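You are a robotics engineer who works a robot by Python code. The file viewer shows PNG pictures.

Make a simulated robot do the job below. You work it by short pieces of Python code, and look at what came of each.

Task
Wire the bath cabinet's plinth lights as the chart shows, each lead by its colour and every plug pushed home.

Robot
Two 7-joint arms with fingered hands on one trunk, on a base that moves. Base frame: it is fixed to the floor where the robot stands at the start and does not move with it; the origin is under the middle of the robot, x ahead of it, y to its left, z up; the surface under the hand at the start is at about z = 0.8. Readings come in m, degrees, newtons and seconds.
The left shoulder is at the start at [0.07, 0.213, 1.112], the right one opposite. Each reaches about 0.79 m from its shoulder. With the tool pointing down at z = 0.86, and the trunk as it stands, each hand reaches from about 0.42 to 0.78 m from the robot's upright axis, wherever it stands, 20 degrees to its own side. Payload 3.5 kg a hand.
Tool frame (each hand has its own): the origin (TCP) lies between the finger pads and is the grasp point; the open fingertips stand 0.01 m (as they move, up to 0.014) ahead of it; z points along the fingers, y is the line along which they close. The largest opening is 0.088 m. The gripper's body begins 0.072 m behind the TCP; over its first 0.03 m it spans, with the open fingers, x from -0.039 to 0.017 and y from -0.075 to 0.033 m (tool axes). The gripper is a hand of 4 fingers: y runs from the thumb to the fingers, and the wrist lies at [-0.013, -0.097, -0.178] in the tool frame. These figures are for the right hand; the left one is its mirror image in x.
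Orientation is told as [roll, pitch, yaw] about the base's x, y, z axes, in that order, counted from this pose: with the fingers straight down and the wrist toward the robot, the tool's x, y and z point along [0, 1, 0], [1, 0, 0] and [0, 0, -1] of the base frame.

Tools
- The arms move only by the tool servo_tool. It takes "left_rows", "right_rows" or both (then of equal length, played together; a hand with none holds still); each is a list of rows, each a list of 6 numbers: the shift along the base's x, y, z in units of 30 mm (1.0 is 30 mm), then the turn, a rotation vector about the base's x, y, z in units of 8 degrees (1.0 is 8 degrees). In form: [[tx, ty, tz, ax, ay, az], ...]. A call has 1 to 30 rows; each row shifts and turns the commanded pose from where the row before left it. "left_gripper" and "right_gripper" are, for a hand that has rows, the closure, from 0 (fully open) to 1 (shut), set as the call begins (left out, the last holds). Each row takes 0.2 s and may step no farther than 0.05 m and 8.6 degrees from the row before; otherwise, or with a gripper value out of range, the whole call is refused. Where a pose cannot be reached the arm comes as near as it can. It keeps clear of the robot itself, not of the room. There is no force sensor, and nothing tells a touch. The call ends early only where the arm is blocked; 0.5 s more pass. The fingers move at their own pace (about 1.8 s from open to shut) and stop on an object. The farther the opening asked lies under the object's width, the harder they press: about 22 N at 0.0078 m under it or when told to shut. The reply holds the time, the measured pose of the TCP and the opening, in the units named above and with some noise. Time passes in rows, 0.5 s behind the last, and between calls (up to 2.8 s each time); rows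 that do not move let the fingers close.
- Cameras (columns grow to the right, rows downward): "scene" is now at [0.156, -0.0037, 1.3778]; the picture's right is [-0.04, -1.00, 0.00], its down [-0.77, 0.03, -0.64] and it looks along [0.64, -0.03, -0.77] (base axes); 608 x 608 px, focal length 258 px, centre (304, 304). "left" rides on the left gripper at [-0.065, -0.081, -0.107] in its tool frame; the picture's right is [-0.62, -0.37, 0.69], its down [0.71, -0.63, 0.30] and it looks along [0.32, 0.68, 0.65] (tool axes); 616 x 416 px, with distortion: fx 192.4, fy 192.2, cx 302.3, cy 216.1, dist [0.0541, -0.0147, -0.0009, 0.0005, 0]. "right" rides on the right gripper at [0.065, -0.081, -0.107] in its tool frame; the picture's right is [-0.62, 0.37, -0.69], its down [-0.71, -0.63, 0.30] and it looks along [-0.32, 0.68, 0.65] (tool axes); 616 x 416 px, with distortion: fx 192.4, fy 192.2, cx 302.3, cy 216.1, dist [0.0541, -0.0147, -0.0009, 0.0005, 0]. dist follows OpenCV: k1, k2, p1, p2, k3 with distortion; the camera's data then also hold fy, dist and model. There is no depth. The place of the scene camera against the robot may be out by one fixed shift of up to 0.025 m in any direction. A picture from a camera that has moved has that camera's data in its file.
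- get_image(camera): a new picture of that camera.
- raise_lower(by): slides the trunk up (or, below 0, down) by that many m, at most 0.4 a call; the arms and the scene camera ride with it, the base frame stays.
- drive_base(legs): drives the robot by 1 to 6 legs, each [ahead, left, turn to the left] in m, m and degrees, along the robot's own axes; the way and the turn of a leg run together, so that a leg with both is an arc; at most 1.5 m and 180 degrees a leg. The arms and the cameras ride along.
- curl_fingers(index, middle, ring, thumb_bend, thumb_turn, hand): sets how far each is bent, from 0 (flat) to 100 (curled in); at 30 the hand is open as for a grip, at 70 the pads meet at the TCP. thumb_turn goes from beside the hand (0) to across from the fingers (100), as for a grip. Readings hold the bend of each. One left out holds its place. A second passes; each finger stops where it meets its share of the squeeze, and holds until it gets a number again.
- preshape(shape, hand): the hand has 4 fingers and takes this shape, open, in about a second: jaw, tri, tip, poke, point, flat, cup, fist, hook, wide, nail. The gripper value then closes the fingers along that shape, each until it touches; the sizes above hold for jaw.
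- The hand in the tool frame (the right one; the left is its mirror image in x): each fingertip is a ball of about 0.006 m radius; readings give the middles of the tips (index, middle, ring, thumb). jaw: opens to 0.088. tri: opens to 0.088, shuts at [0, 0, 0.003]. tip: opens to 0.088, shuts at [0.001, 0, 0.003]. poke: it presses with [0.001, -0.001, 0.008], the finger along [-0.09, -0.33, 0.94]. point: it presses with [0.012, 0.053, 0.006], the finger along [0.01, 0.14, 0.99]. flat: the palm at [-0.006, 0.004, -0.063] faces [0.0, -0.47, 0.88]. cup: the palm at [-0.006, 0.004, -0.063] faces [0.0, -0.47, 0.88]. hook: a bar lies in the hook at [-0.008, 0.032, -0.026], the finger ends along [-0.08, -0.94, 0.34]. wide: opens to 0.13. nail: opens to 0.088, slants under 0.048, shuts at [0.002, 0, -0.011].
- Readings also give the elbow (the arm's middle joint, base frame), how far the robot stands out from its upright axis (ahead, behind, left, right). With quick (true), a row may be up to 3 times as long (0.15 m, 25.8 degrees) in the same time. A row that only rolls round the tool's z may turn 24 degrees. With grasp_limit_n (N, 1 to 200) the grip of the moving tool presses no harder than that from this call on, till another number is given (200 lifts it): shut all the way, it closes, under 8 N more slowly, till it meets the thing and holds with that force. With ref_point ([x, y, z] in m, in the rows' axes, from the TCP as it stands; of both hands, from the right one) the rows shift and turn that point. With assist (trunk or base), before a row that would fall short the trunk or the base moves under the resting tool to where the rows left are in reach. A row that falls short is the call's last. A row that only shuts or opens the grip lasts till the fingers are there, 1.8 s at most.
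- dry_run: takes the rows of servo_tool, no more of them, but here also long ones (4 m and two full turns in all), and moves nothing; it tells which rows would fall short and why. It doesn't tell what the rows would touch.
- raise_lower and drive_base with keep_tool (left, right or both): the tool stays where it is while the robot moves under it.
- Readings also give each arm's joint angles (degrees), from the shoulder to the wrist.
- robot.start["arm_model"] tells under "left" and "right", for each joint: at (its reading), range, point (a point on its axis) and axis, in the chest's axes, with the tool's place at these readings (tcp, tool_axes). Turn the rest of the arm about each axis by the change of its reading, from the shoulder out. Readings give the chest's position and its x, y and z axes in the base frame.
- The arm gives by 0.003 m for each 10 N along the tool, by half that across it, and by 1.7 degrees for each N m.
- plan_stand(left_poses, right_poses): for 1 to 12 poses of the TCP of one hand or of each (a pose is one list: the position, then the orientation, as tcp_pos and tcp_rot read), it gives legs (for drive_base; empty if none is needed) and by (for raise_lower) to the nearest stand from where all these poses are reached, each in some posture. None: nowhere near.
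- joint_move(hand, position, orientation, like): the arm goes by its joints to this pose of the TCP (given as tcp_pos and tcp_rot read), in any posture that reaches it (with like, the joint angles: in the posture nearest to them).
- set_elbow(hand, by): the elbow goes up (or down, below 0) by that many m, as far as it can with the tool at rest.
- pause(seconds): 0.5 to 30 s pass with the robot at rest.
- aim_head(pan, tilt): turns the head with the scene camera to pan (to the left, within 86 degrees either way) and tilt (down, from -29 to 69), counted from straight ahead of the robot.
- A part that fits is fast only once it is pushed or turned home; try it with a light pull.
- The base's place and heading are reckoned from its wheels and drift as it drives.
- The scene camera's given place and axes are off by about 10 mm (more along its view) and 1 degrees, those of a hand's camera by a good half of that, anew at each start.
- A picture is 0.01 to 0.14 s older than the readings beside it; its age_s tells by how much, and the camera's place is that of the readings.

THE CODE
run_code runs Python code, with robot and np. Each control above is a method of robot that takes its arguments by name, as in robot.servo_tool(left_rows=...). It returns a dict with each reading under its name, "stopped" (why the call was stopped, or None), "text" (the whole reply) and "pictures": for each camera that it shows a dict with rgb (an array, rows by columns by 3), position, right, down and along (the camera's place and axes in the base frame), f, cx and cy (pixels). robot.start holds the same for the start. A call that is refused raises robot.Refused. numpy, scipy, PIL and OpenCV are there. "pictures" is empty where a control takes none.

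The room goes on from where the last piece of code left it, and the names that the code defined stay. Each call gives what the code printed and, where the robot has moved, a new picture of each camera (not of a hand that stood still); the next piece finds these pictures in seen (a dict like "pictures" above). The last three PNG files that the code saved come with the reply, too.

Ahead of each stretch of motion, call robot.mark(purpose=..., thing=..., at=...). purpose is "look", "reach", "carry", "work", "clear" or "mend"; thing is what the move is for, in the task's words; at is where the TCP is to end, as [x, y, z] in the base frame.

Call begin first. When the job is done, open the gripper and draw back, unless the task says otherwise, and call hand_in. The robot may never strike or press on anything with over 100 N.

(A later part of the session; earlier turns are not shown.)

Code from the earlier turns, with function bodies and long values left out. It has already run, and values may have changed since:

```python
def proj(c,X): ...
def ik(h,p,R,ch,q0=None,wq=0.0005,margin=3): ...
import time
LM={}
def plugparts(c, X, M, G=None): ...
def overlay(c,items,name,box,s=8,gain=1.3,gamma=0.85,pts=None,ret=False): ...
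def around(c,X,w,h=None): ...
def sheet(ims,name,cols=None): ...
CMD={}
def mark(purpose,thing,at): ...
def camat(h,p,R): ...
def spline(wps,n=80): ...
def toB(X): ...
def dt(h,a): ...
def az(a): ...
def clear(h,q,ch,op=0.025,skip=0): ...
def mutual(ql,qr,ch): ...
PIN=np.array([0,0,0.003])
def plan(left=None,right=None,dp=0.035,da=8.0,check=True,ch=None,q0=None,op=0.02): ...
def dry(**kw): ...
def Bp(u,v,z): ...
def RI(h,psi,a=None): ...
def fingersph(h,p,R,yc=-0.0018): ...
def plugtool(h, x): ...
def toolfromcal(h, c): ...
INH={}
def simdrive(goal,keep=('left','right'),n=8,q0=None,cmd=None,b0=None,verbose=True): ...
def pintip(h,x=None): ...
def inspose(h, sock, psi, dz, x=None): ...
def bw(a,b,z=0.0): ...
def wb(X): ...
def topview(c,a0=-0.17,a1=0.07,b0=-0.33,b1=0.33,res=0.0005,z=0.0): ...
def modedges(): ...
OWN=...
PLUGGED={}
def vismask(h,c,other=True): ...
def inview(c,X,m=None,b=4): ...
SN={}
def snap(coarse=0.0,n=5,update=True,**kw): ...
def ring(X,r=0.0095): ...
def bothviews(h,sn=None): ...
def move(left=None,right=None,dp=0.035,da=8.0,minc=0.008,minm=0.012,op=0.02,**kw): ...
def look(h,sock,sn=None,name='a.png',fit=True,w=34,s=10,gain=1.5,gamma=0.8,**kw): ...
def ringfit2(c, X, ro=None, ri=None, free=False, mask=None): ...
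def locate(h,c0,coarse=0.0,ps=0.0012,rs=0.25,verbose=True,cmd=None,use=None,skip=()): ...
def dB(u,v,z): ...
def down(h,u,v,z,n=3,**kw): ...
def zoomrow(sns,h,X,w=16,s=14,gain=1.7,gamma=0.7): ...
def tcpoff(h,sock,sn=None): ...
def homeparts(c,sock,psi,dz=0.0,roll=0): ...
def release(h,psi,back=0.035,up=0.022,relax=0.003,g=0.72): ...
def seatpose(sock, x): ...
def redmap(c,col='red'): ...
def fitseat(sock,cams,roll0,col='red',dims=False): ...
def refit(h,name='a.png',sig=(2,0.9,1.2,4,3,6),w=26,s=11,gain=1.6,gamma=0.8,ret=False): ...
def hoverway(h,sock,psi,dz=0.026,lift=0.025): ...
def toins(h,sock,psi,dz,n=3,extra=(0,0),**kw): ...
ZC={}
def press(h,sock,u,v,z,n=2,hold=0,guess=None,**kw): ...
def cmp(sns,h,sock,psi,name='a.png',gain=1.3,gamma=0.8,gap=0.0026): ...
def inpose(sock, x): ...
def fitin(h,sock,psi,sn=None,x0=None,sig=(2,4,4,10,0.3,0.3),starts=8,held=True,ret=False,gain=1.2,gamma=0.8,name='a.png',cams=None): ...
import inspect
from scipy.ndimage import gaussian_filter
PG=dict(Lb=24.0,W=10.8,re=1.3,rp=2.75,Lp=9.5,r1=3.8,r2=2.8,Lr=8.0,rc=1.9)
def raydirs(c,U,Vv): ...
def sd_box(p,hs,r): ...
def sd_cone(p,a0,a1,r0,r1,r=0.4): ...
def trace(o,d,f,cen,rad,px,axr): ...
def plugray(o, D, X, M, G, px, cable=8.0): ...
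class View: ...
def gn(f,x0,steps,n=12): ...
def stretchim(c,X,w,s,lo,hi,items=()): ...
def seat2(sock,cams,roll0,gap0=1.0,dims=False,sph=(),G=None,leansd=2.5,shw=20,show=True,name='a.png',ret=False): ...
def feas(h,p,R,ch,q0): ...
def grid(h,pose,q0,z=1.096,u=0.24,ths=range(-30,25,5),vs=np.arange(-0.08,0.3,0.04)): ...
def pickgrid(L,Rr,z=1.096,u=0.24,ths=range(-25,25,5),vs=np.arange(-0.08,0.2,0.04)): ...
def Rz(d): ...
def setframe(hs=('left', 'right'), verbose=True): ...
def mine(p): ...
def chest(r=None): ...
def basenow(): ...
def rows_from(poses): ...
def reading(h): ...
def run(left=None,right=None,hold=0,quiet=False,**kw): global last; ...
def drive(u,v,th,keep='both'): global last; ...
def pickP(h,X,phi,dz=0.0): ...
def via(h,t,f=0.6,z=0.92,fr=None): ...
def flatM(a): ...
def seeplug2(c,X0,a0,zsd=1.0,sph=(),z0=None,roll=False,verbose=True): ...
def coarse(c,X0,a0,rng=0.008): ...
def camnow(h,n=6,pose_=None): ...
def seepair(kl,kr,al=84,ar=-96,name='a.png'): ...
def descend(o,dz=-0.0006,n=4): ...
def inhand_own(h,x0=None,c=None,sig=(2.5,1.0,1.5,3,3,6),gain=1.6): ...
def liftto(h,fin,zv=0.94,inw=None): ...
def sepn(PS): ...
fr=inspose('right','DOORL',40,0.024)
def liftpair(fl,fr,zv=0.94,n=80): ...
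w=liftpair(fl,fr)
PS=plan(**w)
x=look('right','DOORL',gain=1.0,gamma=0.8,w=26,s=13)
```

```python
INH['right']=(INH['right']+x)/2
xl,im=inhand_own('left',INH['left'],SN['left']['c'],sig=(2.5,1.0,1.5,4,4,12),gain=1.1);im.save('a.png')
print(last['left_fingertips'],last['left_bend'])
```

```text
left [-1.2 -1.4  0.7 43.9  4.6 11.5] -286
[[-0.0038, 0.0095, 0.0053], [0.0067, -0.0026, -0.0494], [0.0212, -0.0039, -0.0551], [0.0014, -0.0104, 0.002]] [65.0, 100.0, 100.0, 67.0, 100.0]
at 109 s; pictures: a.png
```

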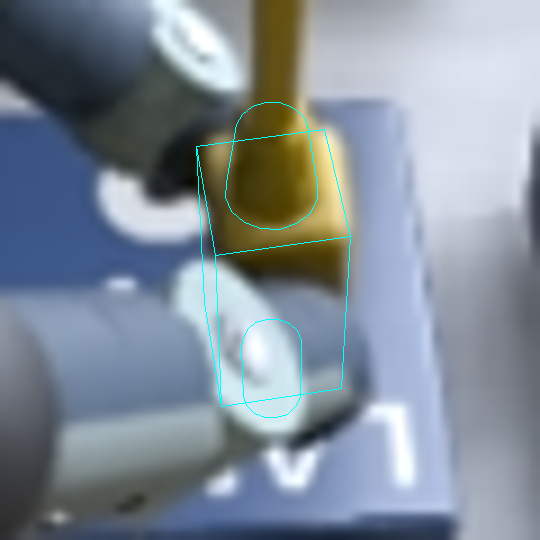

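```python
def pushin(h,sock,x=None,depth=-17.5,extra=(0,0),guess=None,**kw):
    p,R=CMD[h];tip,d=pintip(h,x);e=(wb(p+R@tip)-wb(LM[sock]))*1000;ZC[h]=tcpoff(h,sock);u,v=-e[0]+extra[0],-e[1]+extra[1];z=depth-e[2]
    ps=[(p,R)]+[(p+dB(u,v,zz),R) for zz in(-min(1,e[2]*0.3),-e[2]-2,-e[2]-8,z)]
    run(**{h:ps},quiet=True,**kw);ZC[h]=ZC[h]+[u,v,z];CMD[h]=(p+dB(u,v,-e[2]-(guess or 9)),R)
    sn=snap(0.003,ps=0.003,verbose=False);t=tcpoff(h,sock);tp=(wb(sn[h]['p']+sn[h]['R']@tip)-wb(LM[sock]))*1000
    print('from tip',e.round(1),'cmd tcp',ZC[h].round(1),'true',t,'lag',(t-ZC[h]).round(1),'tip if rigid',tp.round(1),'rings',[o[0] for o in sn[h]['rings']],(np.array(last[h+'_fingertips'])[[0,3]]*1000).round(1).tolist(),'t',last['time']);return sn
S0=dict(SN);S1=pushin('right','DOORL')
x=fitin('right','DOORL',40,x0=[2,0,0,40,0,0],gain=1.0)
cmp([S0,S1],'right','DOORL',40,name='b.png',gain=1.0,gap=0.002)
```

```text
t 111.1
from tip [-1.  -1.2  2.8] cmd tcp [-2.1 -2.5  8.7] true [-2.7 -3.4 18. ] lag [-0.6 -0.9  9.3] tip if rigid [-0.6 -0.8 -8.2] rings ['A', 'L'] [[1.1, 8.3, 3.0], [0.4, -9.7, 2.3]] t 111.1
gap 0.8 lean u 5.2 v -4.5 roll 30 [-0.  -0.3] [-299, -299, -298, -298] [[0.5, 5.5, -5.2], [0.8, 5.3, -4.6]]
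at 111 s; pictures: scene, right, a.png, b.png
```

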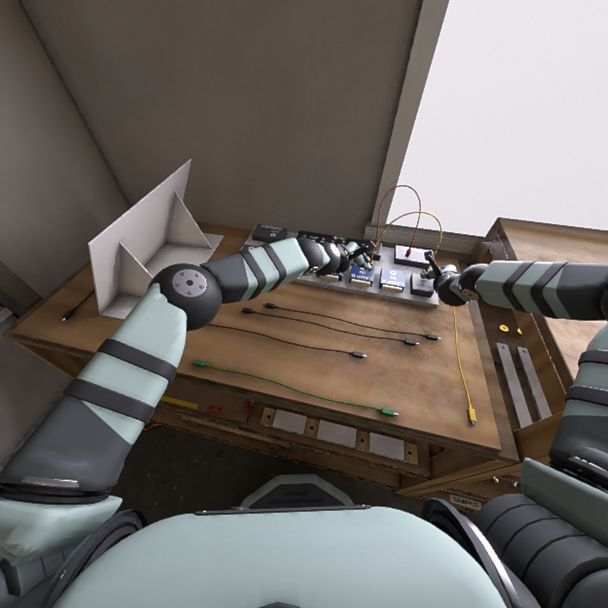

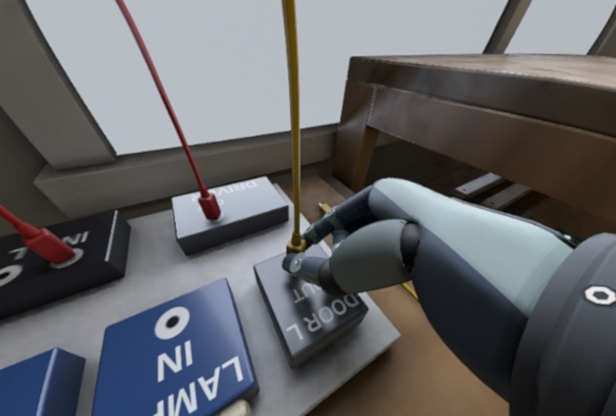

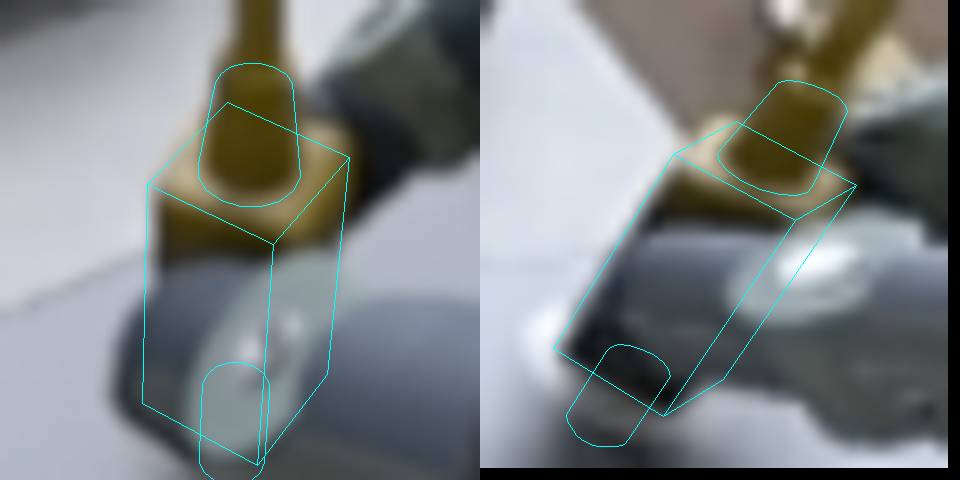

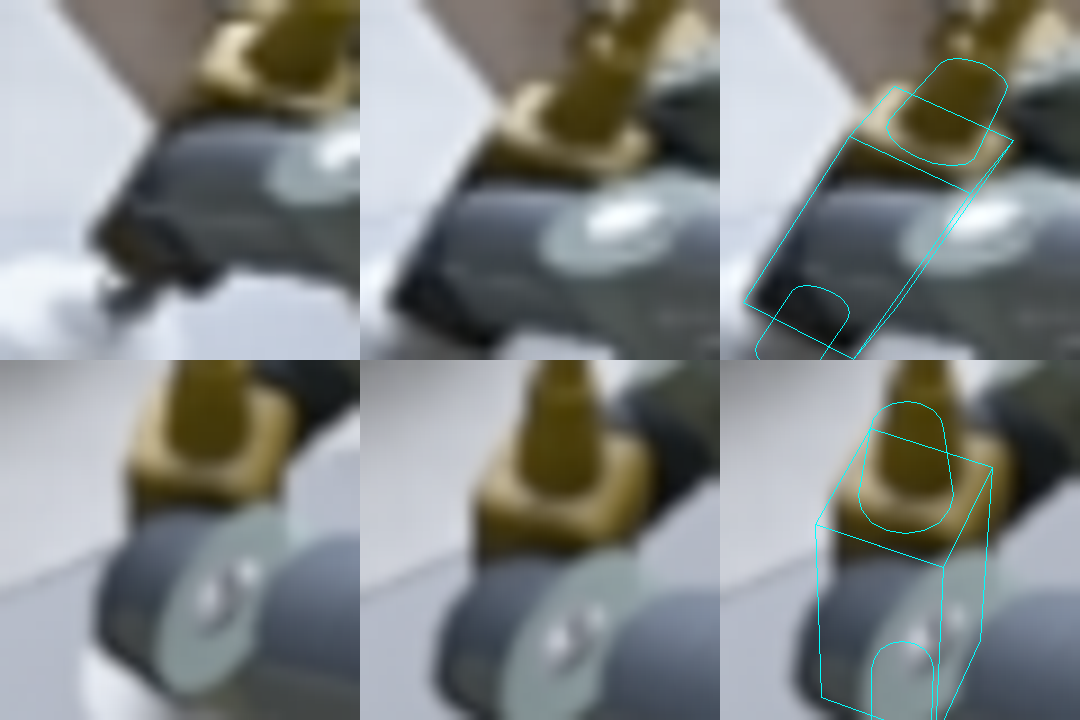

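```python
S2=press('right','DOORL',0.0,0.4,13.0,n=3,guess=2.0)
x=fitin('right','DOORL',40,x0=[1,0,0,38,0,0],gain=1.0)
cmp([S1,S2],'right','DOORL',40,name='b.png',gain=1.0,gap=0.002)
```

```text
t 112.7
cmd tcp [-2.1 -2.1 21.7] true [-1.9 -0.8 18.8] lag [ 0.2  1.3 -2.9] tip if rigid [ 0.2  1.8 -7.4] rings ['A', 'L'] [[1.1, 8.3, 3.0], [-3.2, -9.7, 1.3]]
gap 1.1 lean u -0.3 v 0.2 roll 42 [0. 0.] [-279, -279, -279, -279] [[1.3, -0.2, 0.1], [2.3, -1.4, 0.8]]
at 113 s; pictures: scene, right, a.png, b.png
```

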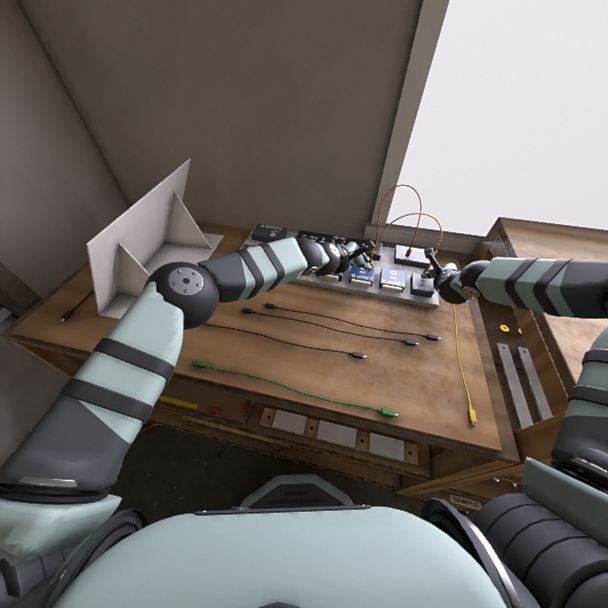

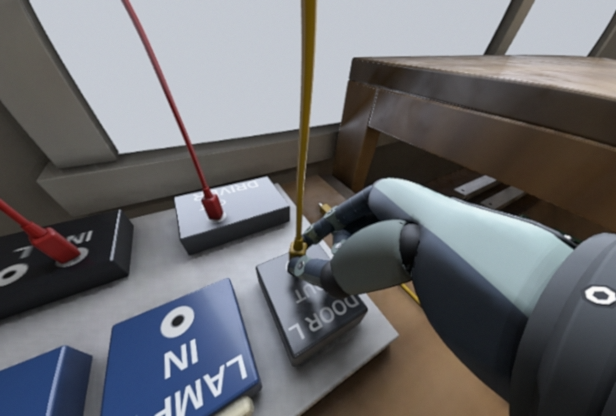

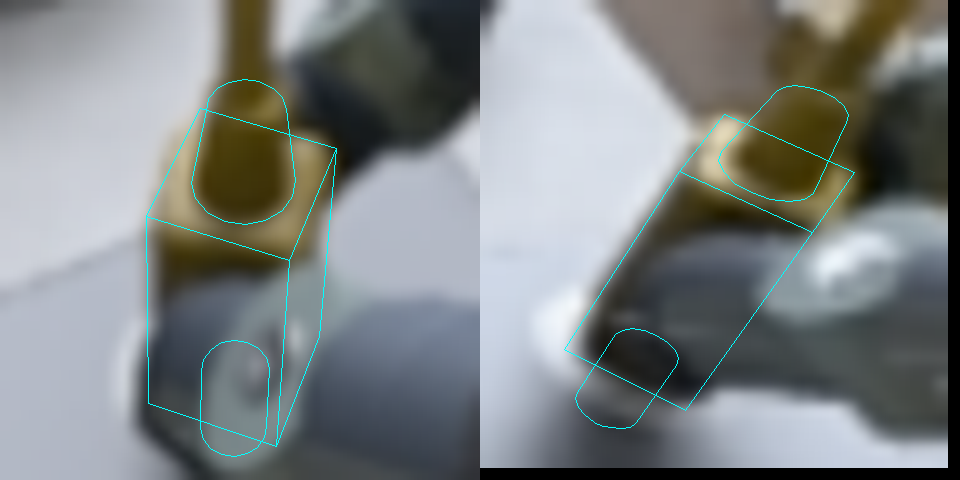

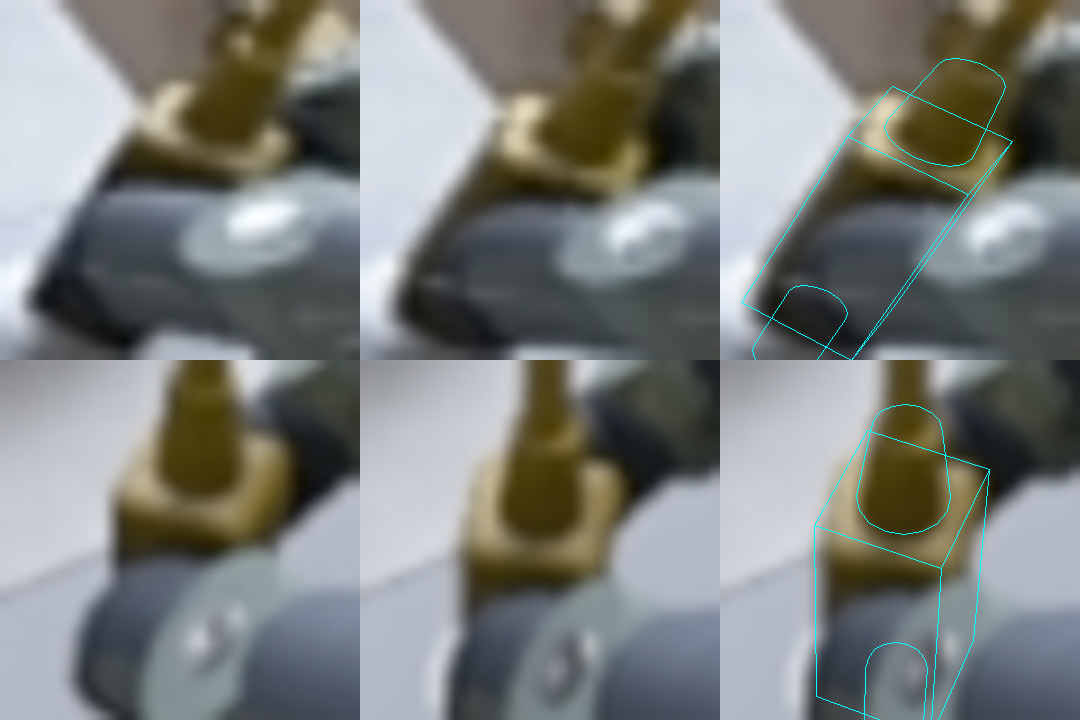

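```python
PLUGGED['DOORL']='yellow'
def relway(h,psi,rest,back=0.03,up=0.018,relax=-0.002):
    p,R=CMD[h];p1=p+[0,0,relax];d=-az(psi-6.4)
    return [(p,R),(p1,R),(p1,R)],[(p1,R),(p1+d*back*0.4+[0,0,up*0.4],R),(p1+d*back+[0,0,up],R)]+rest
def relmove(h,psi,rest,other=None,g=0.72,go=True,back=0.03,up=0.018,relax=-0.002,dp=0.035,**kw):
    o='left' if h=='right' else 'right';head,w=relway(h,psi,rest,back,up,relax)
    PS=plan(**{h:tuple(spline(w,100))},**({o:other} if other else {}),dp=dp)
    PS[h]=head+PS[h][1:]
    if other: PS[o]=[CMD[o]]*2+PS[o]
    ok=dry(**PS)
    if go and ok: run(**PS,**{h+'_gripper':g},**kw)
    return PS
OBS=(Bp(0.905,-0.135,0.925),RI('right',68))
PS=relmove('right',40,[(Bp(0.925,-0.215,0.918),RI('right',50)),OBS],go=False)
print([toB(p).round(3).tolist() for p,R in PS['right']])
q0={h:plan.Q[h][-1] if h in plan.Q else last[h+'_joint angles'] for h in('left','right')}
for goal in[(0.24,-0.04,-20,1.096),(0.24,-0.02,-21,1.096),(0.24,-0.05,-17,1.096)]:
    print(goal);q,ch=simdrive(goal,q0=q0,cmd={'left':CMD['left'],'right':OBS})
    for psi in(-50,-60,-70):
        ql,e,ea=ik('left',*inspose('left','L',psi,-0.017),ch,q['left'],wq=0.001);print('  L',psi,ql.round(),round(e,4),clear('left',ql,ch,skip=2),'mutual',mutual(ql,q['right'],ch))
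c=camat('right',*OBS);print(toB(c['position']),proj(c,LM['L']))
```

```text
right rows 6 ikerr [0.    0.002] clear (0.02, 'mods', 7, 1) end (0.064, 'mods', 7) q [134, 48, 18, 106, 4, 21, 9] min [120, 41, 16, 90, 4, 21, 9] max [137, 52, 23, 107, 22, 33, 35]
mutual (0.049, 6)
every row is in reach
[[0.978, -0.221, 0.877], [0.978, -0.221, 0.875], [0.978, -0.221, 0.875], [0.966, -0.231, 0.884], [0.941, -0.235, 0.905], [0.925, -0.215, 0.918], [0.915, -0.187, 0.922], [0.908, -0.153, 0.925], [0.905, -0.135, 0.925]]
(0.24, -0.04, -20, 1.096)
 drive left err 0.0 (0.058, 'mods', 7, np.float64(0.0)) [113.  50.  52. 101.  22.  27.   6.]
 drive right err 0.0 (0.064, 'mods', 7, np.float64(0.0)) [107.  -5.  42.  61.   4.  -0.  18.]
  L -50 [92. 25. 58. 48. 25. 19. 15.] 0.0 (-0.005, 'mods', 7) mutual 0.092
  L -60 [92. 28. 54. 47. 16.  9.  8.] 0.0 (-0.005, 'mods', 7) mutual 0.103
  L -70 [90. 28. 52. 40.  8. -4.  3.] 0.0 (-0.005, 'mods', 7) mutual 0.115
(0.24, -0.02, -21, 1.096)
 drive left err 0.0 (0.058, 'mods', 7, np.float64(0.0)) [112.  48.  52. 100.  24.  29.   9.]
 drive right err 0.0 (0.064, 'mods', 7, np.float64(0.0)) [107.  -4.  41.  60.   2.  -2.  17.]
  L -50 [91. 24. 58. 46. 26. 20. 16.] 0.0 (-0.005, 'mods', 7) mutual 0.092
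  L -60 [92. 27. 54. 46. 17. 10. 10.] 0.0 (-0.005, 'mods', 7) mutual 0.103
  L -70 [90. 27. 52. 40.  9. -3.  4.] 0.0 (-0.005, 'mods', 7) mutual 0.115
(0.24, -0.05, -17, 1.096)
 drive left err 0.0 (0.058, 'mods', 7, np.float64(0.0)) [112.  46.  52.  98.  21.  25.   6.]
 drive right err 0.0 (0.064, 'mods', 7, np.float64(0.0)) [109.  -1.  42.  66.   5.   3.  18.]
  L -50 [90. 21. 58. 42. 24. 16. 13.] 0.0 (-0.005, 'mods', 7) mutual 0.092
  L -60 [90. 23. 54. 41. 15.  5.  8.] 0.0 (-0.005, 'mods', 7) mutual 0.103
  L -70 [88. 22. 52. 32.  7. -9.  3.] 0.0 (-0.005, 'mods', 7) mutual 0.115
[ 0.8181 -0.1345  1.0427] [236.6178 194.8543]
at 113 s; pictures: scene
```

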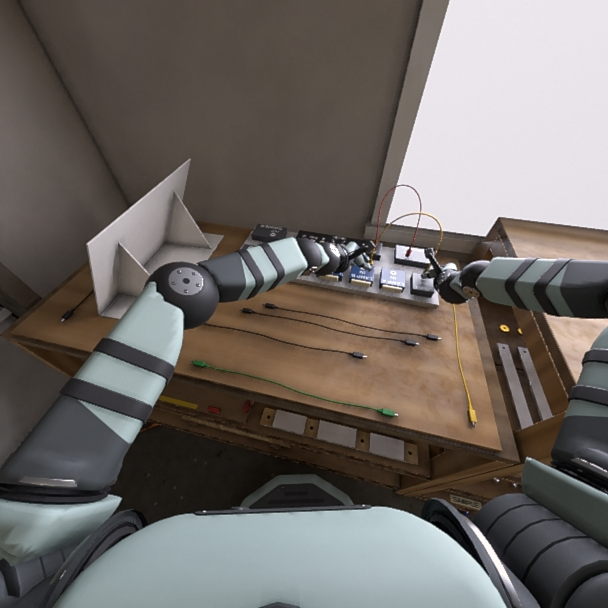

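```python
print(last['left_fingertips'])
mark('clear','yellow plug in DOORL',OBS[0])
PS=relmove('right',40,[(Bp(0.925,-0.215,0.918),RI('right',50)),OBS],grasp_limit_n=10)
sn=snap(0.005)
cams=[sn[k]['c'] for k in('right','left') if inview(sn[k]['c'],LM['DOORL']+[0,0,0.015],b=20)[0][0]]
x=seat2('DOORL',[sn['left']['c']],42,2.0,sph=fingersph('right',*CMD['right']))
setframe()
```

```text
[[-0.0038, 0.0095, 0.0053], [0.0067, -0.0026, -0.0494], [0.0212, -0.0039, -0.0551], [-0.0016, -0.0102, 0.0035]]
right rows 6 ikerr [0.    0.002] clear (0.02, 'mods', 7, 1) end (0.064, 'mods', 7) q [134, 48, 18, 106, 4, 21, 9] min [120, 41, 16, 90, 4, 21, 9] max [137, 52, 23, 107, 22, 33, 35]
mutual (0.049, 6)
every row is in reach
left cmd B [ 0.9153 -0.0531  0.9227] read-cmd [-1.3 -1.2 -0.4] rot [ 0.   0.1 -0.2] tips [[-0.7, 8.6, 5.1], [1.2, -10.4, 2.9]] q [99, -9, 63, 53, 20, 4, 3]
right cmd B [ 0.905 -0.135  0.925] read-cmd [-0.7 -4.   2.6] rot [-0.   0.2 -0.1] tips [[-0.2, 17.9, 2.5], [0.4, -19.6, 2.7]] q [136, 49, 16, 106, 4, 20, 10]
t 114.8
left loc d [-0.9 -0.8 -0.1] [ 0.01  0.03 -0.06] sd [0.35 0.41 0.58] rings A DIMMER h1 L rms 0.02
right loc d [ 0.2 -2.7  0.6] [ 0.11 -0.08 -0.07] sd [1.18 0.79 0.95] rings h2 h1 L rms 0.02
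DOORL gap 14.27 lean u 0.6 v 1.4 roll 81 sd [0.89 0.94 0.93] shift [-0.   -0.01  0.7 ] {} cost 57
frame yaw -0.64 off at hands [[0.4, -7.4, -0.5], [-1.1, -8.2, 1.8]] base [ 0.239 -0.031 15.835  1.095]
at 116 s; pictures: scene, right, a.png
```

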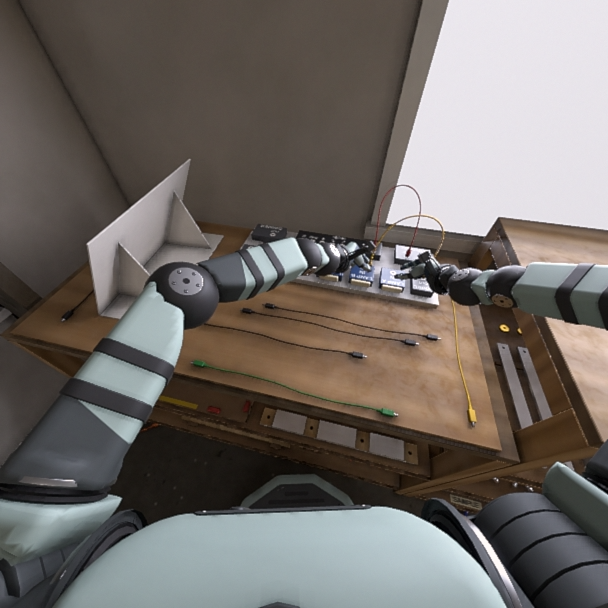

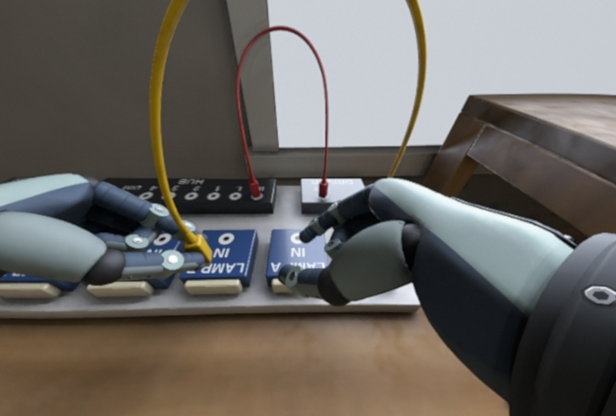

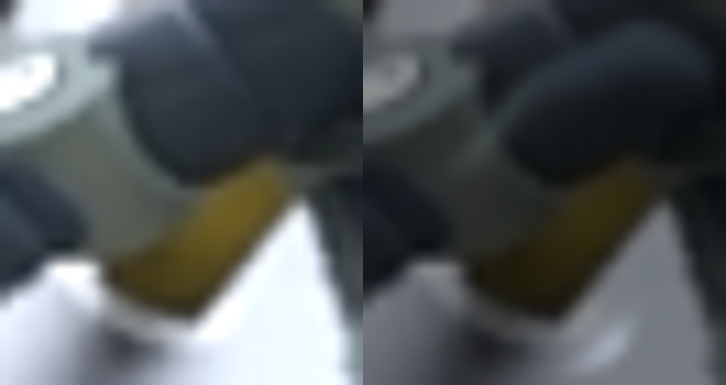

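```python
mark('carry','yellow lead to hub L',CMD['left'][0])
drive(0.24,-0.035,-20)
sn=snap(0.008,n=8);setframe()
x=refit('left',sig=(2,0.9,1.2,4,4,8),gain=1.2,w=30,s=10)
```

```text
drive [ 0.001 -0.004] -35.8 t 120.9 stopped None [  0.238  -0.032 -19.065   1.098]
  left moved [ 1.2 10.4  0.2] [-0.4  0.3  0.5] q [111.7, 50.6, 54.4, 102.3, 23.7, 28.4, 5.7]
  right moved [3.3 8.7 1.5] [-0.6  0.2  0.9] q [109.1, -3.2, 41.1, 63.8, 3.3, 0.4, 17.8]
left loc d [-0.2  4.1 -0. ] [-0.29  0.08  0.01] sd [0.36 0.43 0.58] rings A DIMMER h1 L rms 0.03
right loc d [1.5 3.9 0.2] [-0.24  0.2   0.23] sd [0.6  0.44 0.94] rings B h2 h1 L rms 0.05
frame yaw -0.08 off at hands [[1.6, -1.6, 0.9], [1.0, -3.0, 1.9]] base [  0.238  -0.031 -19.616   1.098]
left in hand [ 0.2  0.5  1.6 44.9  2.4 10.8] -227 tip [14.2  1.4 19.4] was [14.6 -0.9 15.2]
at 121 s; pictures: scene, right, left, a.png
```

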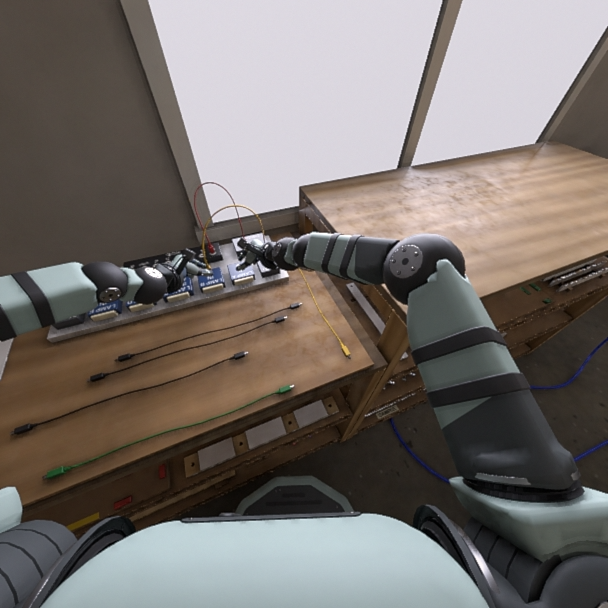

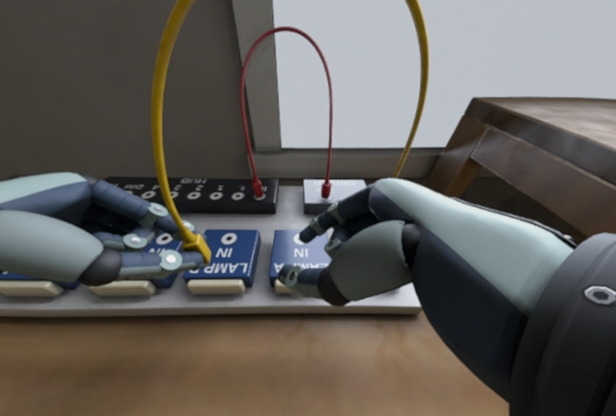

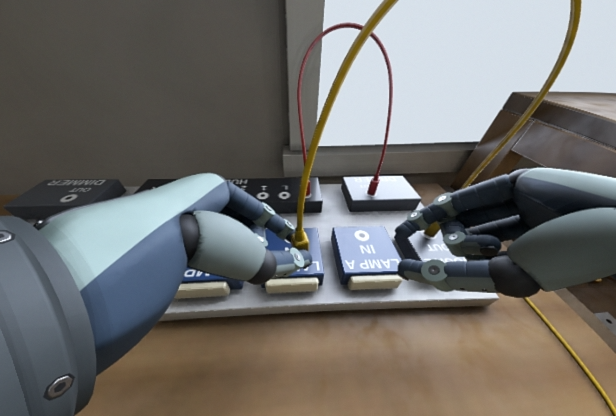

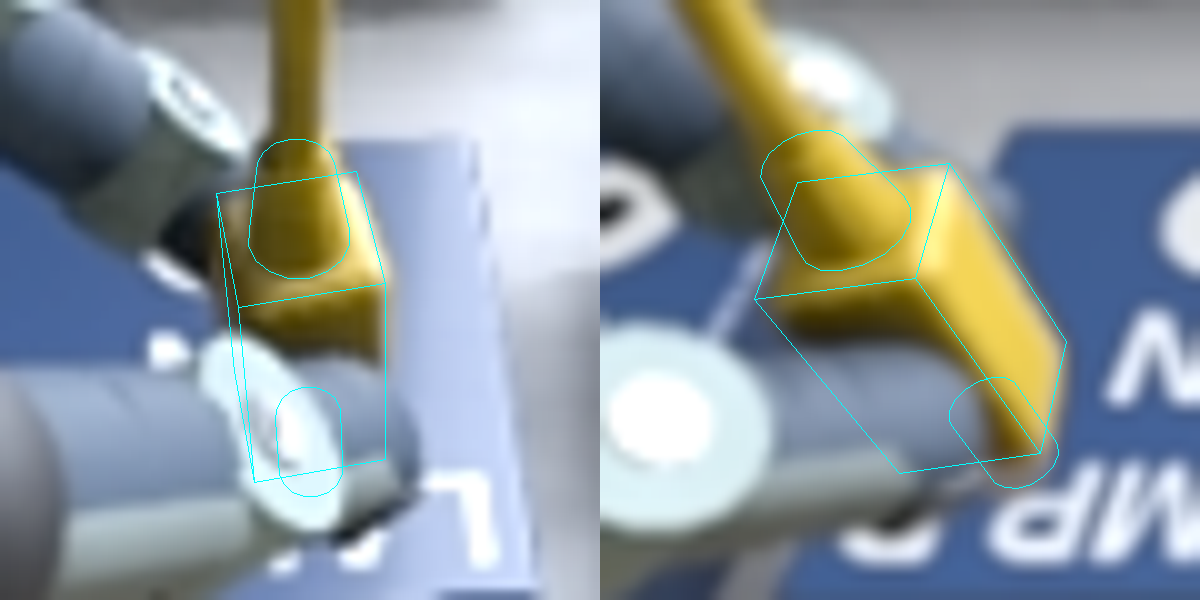

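```python
from scipy.ndimage import distance_transform_edt
def setbg(v,X,M,G=PG,grow=1.6):
    P_=plugray(v.c['position'],v.D1,X,M,G,v.mm*0.5,cable=30);al=1-np.prod([1-a[0] for a in P_],0);sh=(v.v1-v.v0,v.u1-v.u0)
    ins=(al>0.5).reshape(sh);d=distance_transform_edt(~ins);m=(d<=grow+0.5)
    I=v.I.reshape(sh+(3,));_,ix=distance_transform_edt(m,return_indices=True);B=I[ix[0],ix[1]]
    B=np.where(m[...,None],gaussian_filter(B,(0.7,0.7,0)),I);v.B=B.reshape(-1,3)
_src=inspect.getsource(View.model)
import textwrap
_src=textwrap.dedent(_src).replace("w=s.w.copy()","w=s.w.copy();I=s.I-(A[:,13:14]*s.B if hasattr(s,'B') else 0)").replace("Aw.T@s.I);e=A@k-s.I","Aw.T@I);e=A@k-I").replace("s.fit=A@k;","s.fit=A@k+s.I-I;")
exec(_src);View.model=model
def thumbsph(h,p,R):
    f=np.array(last[h+'_fingertips']);t=np.array([0,-0.0112,0.002]);i=np.array([0,0.0085,0.0035])
    S_=[(t,.0066),(t+[0,-.0025,-.005],.0068),(t+[0,-.005,-.011],.0088),(t+[0,-.007,-.018],.0085),(t+[0,-.01,-.027],.009),(i,.0055),(i+[0,.003,-.007],.006),(i+[0,.006,-.014],.007)]
    return [(p+R@a,r_) for a,r_ in S_]
def fithand2(h,views,x0,sig=(2,1.0,1.2,4,4,10),rounds=2,wp=5,shw=12,verbose=True):
    x0=np.array(x0,float);sig=np.array(sig,float);x=np.r_[x0,np.zeros(2*(len(views)-1))];sp=thumbsph(h,np.zeros(3),np.eye(3))
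    for it in range(rounds):
        X,M=plugtool(h,x);pts=np.array([X+M@[i,j,k] for i,w in((-0.012,.006),(0.012,.006),(0.0215,.003),(-0.022,.003)) for j in(-w,w) for k in(-w,w)]);Vs=[]
        for c in views:
            v=View(c,pts,5,[s_ for s_ in sp if s_[0][1]<0 or c['position'][1]>0.0]);setbg(v,X,M,grow=2.0 if it==0 else 1.4);Vs.append(v)
        def f(x):
            X,M=plugtool(h,x);sh=np.r_[0,0,x[6:]].reshape(-1,2)
            return np.concatenate([v.model(X,M,PG,None,s_,0.72) for v,s_ in zip(Vs,sh)]+[(x[:6]-x0)/sig*wp]+[s_*v.mm*shw for v,s_ in zip(Vs,sh)])
        x,r,sd=gn(f,x,np.r_[0.2,0.15,0.15,0.6,0.6,1.2,[0.12]*(len(x)-6)])
    if verbose: print(h,'in hand',x.round(1),'sd',sd[:6].round(1),'tip',(pintip(h,x[:6])[0]*1000).round(1),'cost',round(r@r))
    return x[:6],Vs
t0=time.time();vs=bothviews('left');x2,Vs=fithand2('left',vs,x);print(time.time()-t0)
X,M=plugtool('left',x2)
sheet(sum([v.show(gain=1.2) for v in Vs],[])+[overlay(c,[plugparts(c,X,M)],'',around(c,X,28),7,gain=1.2,ret=True) for c in vs],'a.png',4)
```

```text
left in hand [ 1.1  1.4  1.9 45.1  1.5  9.7 -0.8  0.5] sd [0.1 0.  0.  0.1 0.1 0.2] tip [14.6  2.  20.3] cost 3815
3.4971935749053955
at 121 s; pictures: a.png
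```

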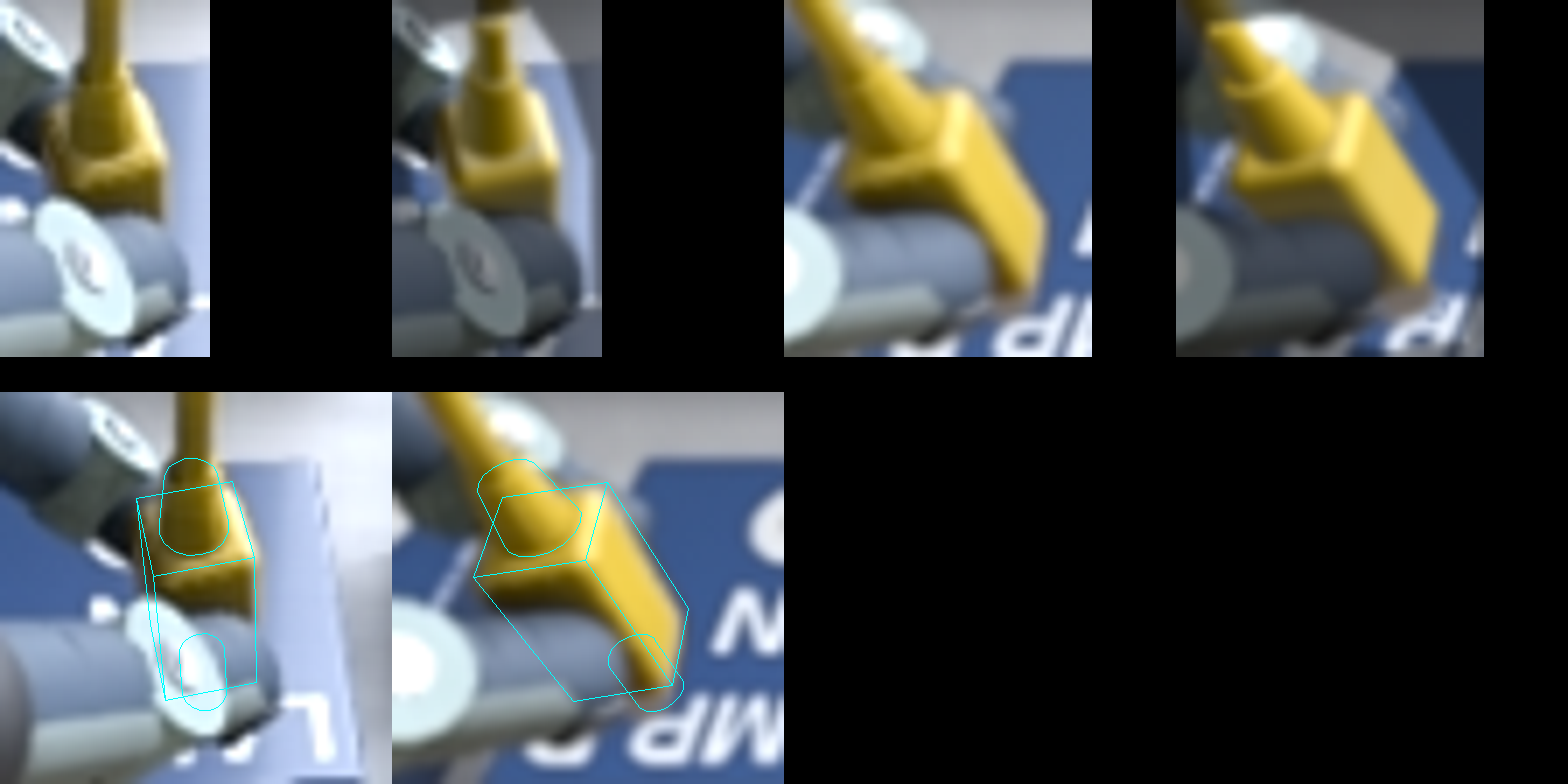

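```python
def fithand2(h,views,x0,sig=(2,0.4,1.2,4,3,10),rounds=2,K=12,shsd=0.9,verbose=True,y0=-0.8):
    x0=np.array(x0,float);x0[1]=y0;sig=np.array(sig,float);x=np.r_[x0,0,np.zeros(2*(len(views)-1))];sp=thumbsph(h,np.zeros(3),np.eye(3))
    for it in range(rounds):
        X,M=plugtool(h,x);pts=np.array([X+M@[i,j,k] for i,w in((-0.012,.006),(0.012,.006),(0.0215,.003),(-0.022,.003)) for j in(-w,w) for k in(-w,w)]);Vs=[]
        for c in views:
            v=View(c,pts,5,[s_ for s_ in sp if s_[0][1]<0 or c['position'][1]>0.0]);setbg(v,X,M,grow=2.0 if it==0 else 1.4);Vs.append(v)
        def f(x):
            X,M=plugtool(h,x);sh=np.r_[0,0,x[7:]].reshape(-1,2);G={k:a+(x[6]*(1 if k in('W','Lb') else 0.5 if k in('r1','r2','rc','rp') else 0)) for k,a in PG.items()}
            return np.concatenate([v.model(X,M,G,None,s_,0.72) for v,s_ in zip(Vs,sh)]+[(x[:6]-x0)/sig*K,[x[6]/0.4*K]]+[s_*v.mm*K/shsd for v,s_ in zip(Vs,sh)])
        x,r,sd=gn(f,x,np.r_[0.2,0.15,0.15,0.6,0.6,1.2,0.1,[0.12]*(len(x)-7)])
    if verbose: print(h,'in hand',x.round(1),'tip',(pintip(h,x[:6])[0]*1000).round(1),'cost',round(r@r))
    return x[:6],Vs
def look2(h,sock=None,x0=None,name='a.png',gain=1.1,gamma=0.8,w=26,s=8,sn=None,own=False,**kw):
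    sn=sn or SN;p,R=sn[h]['p'],sn[h]['R'];vs=[v for v in bothviews(h,sn)[:1 if own else 2] if inview(v,PIN,b=14)[0][0]]
    x,Vs=fithand2(h,vs,INH[h] if x0 is None else x0,**kw);X,M=plugtool(h,x);ims=[];ov=[]
    if sock:
        for xx,nm in((INH[h],'prior'),(x,'fit')):
            tip,d=pintip(h,xx);e=wb(p+R@tip)-wb(LM[sock]);print(nm,'tip-socket (u,v,z) mm',(e*1000).round(2),'lean deg',np.degrees(toB(R@d)[:2]).round(1))
    for c,v in zip(vs,Vs):
        k=0.16/np.linalg.norm(c['position']-X);ww=int(w*min(1,k*1.25));ss=int(round(s*w/ww))
        rg_=[proj(c,(ring(LM[sock],r_)-p)@R) for r_ in(0.0091,0.0034)] if sock else []
        cen=X+M[:,0]*0.005;ims+=[overlay(c,[plugparts(c,X,M)]+rg_,'',around(c,cen,ww),ss,gain=gain,gamma=gamma,ret=True)]+v.show(gain=gain,gamma=gamma)
    sheet(ims,name,3);return x
x3=look2('left',x0=[-1.2,-0.8,1.0,44,2,10])
INH['left']=x3
w=hoverway('left','L',-58,dz=0.02,lift=0.02)
PS=plan(left=w);print([toB(p).round(3).tolist() for p,R in PS['left']])
```

```text
left in hand [-0.3 -0.5  1.5 44.9  0.7  8.4 -0.1  0.1 -0.3] tip [13.9 -0.2 19. ] cost 3718
left rows 6 ikerr [0.    0.001] clear (0.036, 'mods', 7, 6) end (0.036, 'mods', 7) q [98, 27, 56, 49, 27, 9, 9] min [98, 27, 54, 49, 24, 9, 6] max [111, 50, 57, 101, 29, 28, 10]
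mutual (0.051, 0)
[[0.914, -0.05, 0.923], [0.93, -0.048, 0.923], [0.961, -0.044, 0.922], [0.993, -0.041, 0.922], [1.025, -0.037, 0.92], [1.054, -0.034, 0.909], [1.068, -0.032, 0.901]]
at 121 s; pictures: a.png
```

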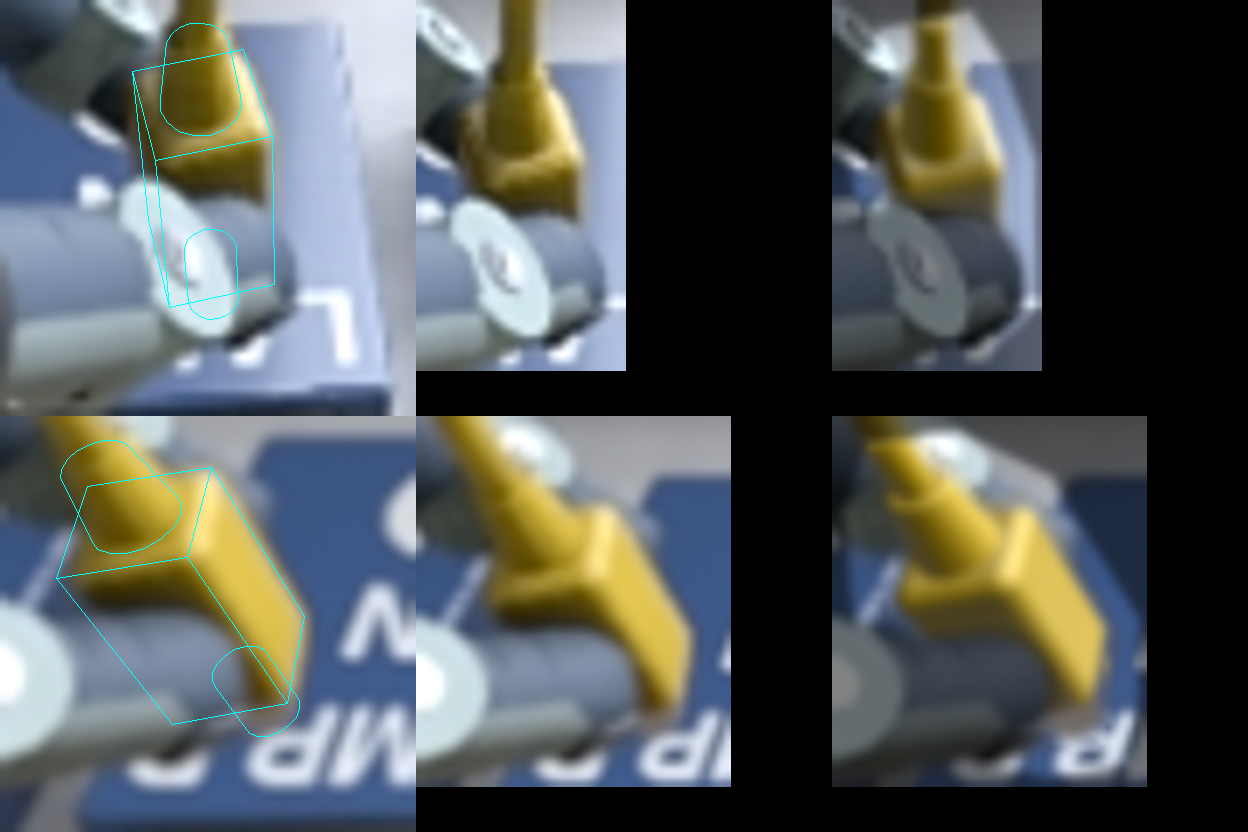

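```python
w=hoverway('left','L',-58,dz=0.016,lift=0.022)
mark('carry','yellow lead to hub L',w[-1][0])
if move(left=w):
    sn=snap(0.006,n=8);x=look2('left','L')
```

```text
left rows 6 ikerr [0.    0.001] clear (0.032, 'mods', 7, 6) end (0.032, 'mods', 7) q [97, 26, 56, 48, 26, 9, 9] min [97, 26, 54, 48, 24, 9, 6] max [111, 50, 57, 101, 28, 28, 10]
mutual (0.051, 0)
every row is in reach
left cmd B [ 1.0681 -0.032   0.8973] read-cmd [-0.1  1.7 -0. ] rot [-0.1  0.  -0.3] tips [[-1.0, 9.3, 3.9], [1.0, -11.2, 3.7]] q [99, 28, 55, 51, 26, 10, 10]
right cmd B [ 0.9066 -0.1336  0.9258] read-cmd [-2.2 -2.4  0.8] rot [-0.4 -0.1  0.1] tips [[-0.2, 17.9, 2.5], [0.4, -19.6, 2.7]] q [109, -3, 41, 64, 3, 1, 18]
t 123.3
left loc d [0.1 1.3 0.7] [ 0.09  0.03 -0.15] sd [0.27 0.48 0.93] rings Co Ci rms 0.04
right loc d [-1.9 -2.   1.3] [-0.29  0.08  0.06] sd [0.32 0.17 0.41] rings D Co Ci B DIM h4 h3 h2 h1 L rms 0.03
left in hand [-0.1 -0.7  1.1 44.2  0.6  8.2 -0.1  0.   0. ] tip [14.5 -0.5 18.7] cost 1004
prior tip-socket (u,v,z) mm [-0.06  1.3  16.68] lean deg [-0.   0.1]
fit tip-socket (u,v,z) mm [-0.67  1.71 16.47] lean deg [-0.5  0.6]
at 123 s; pictures: scene, left, a.png
```

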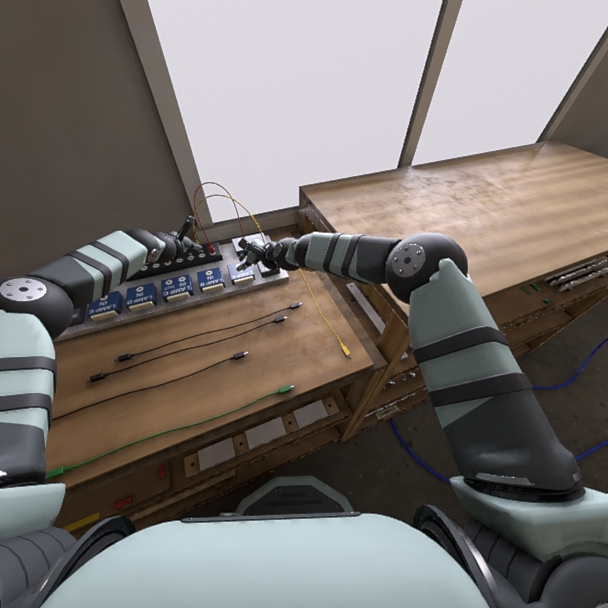

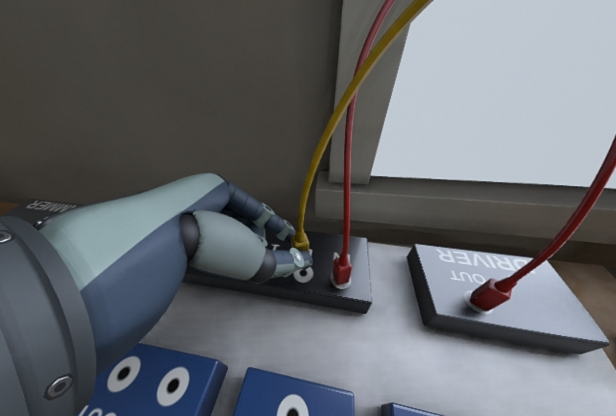

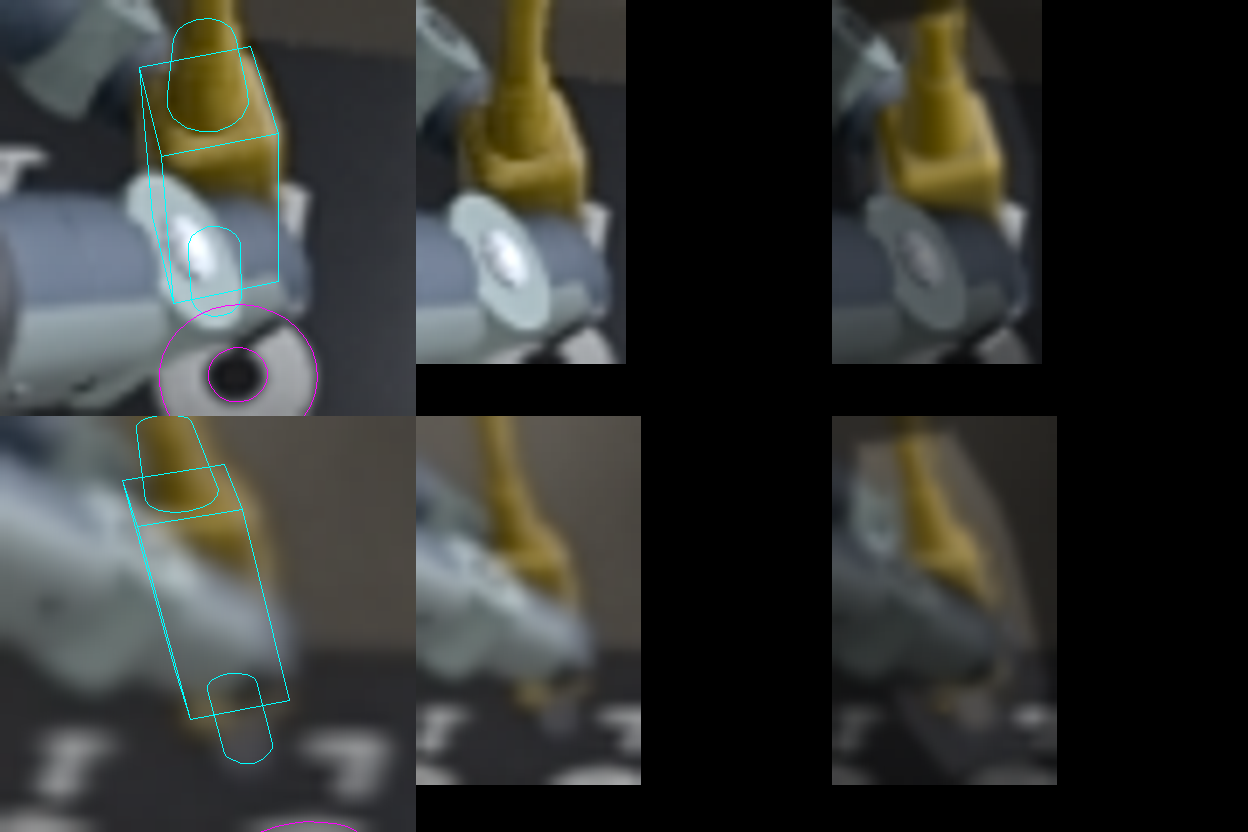

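```python
INH['left']=(INH['left']+x)/2
mark('work','yellow plug into hub L',inspose('left','L',-58,-0.008)[0])
toins('left','L',-58,0.0035,n=2,grasp_limit_n=200,hold=1)
sn=snap(0.003,n=8);x=look2('left','L')
```

```text
left cmd B [ 1.0683 -0.0321  0.8849] read-cmd [-1.5 -0.4 -1. ] rot [-0.  -0.1  0.3] tips [[-3.8, 8.1, 3.6], [3.3, -9.2, 2.0]] q [97, 27, 55, 51, 24, 11, 10]
right cmd B [ 0.9049 -0.1358  0.9271] read-cmd [-0.2 -0.2 -0.7] rot [-0.1 -0.1  0. ] tips [[-0.2, 17.9, 2.5], [0.4, -19.6, 2.7]] q [109, -3, 41, 64, 3, 1, 18]
t 124.4
left loc d [-0.7 -1.3 -0.4] [-0.04 -0.02  0.06] sd [0.35 0.88 1.24] rings Ci rms 0.0
right loc d [0.1 0.2 0.2] [-0.04  0.07 -0.02] sd [0.45 0.18 0.55] rings D Co Ci B h2 h1 rms 0.03
left in hand [ 0.3 -0.8  1.7 45.9  1.5 14.   0.   0.   0. ] tip [14.  -0.2 19.9] cost 1378
prior tip-socket (u,v,z) mm [-0.54 -1.36  3.07] lean deg [ 0. -0.]
fit tip-socket (u,v,z) mm [ 0.04 -2.05  2.53] lean deg [ 1.4 -0.8]
at 125 s; pictures: scene, left, a.png
```

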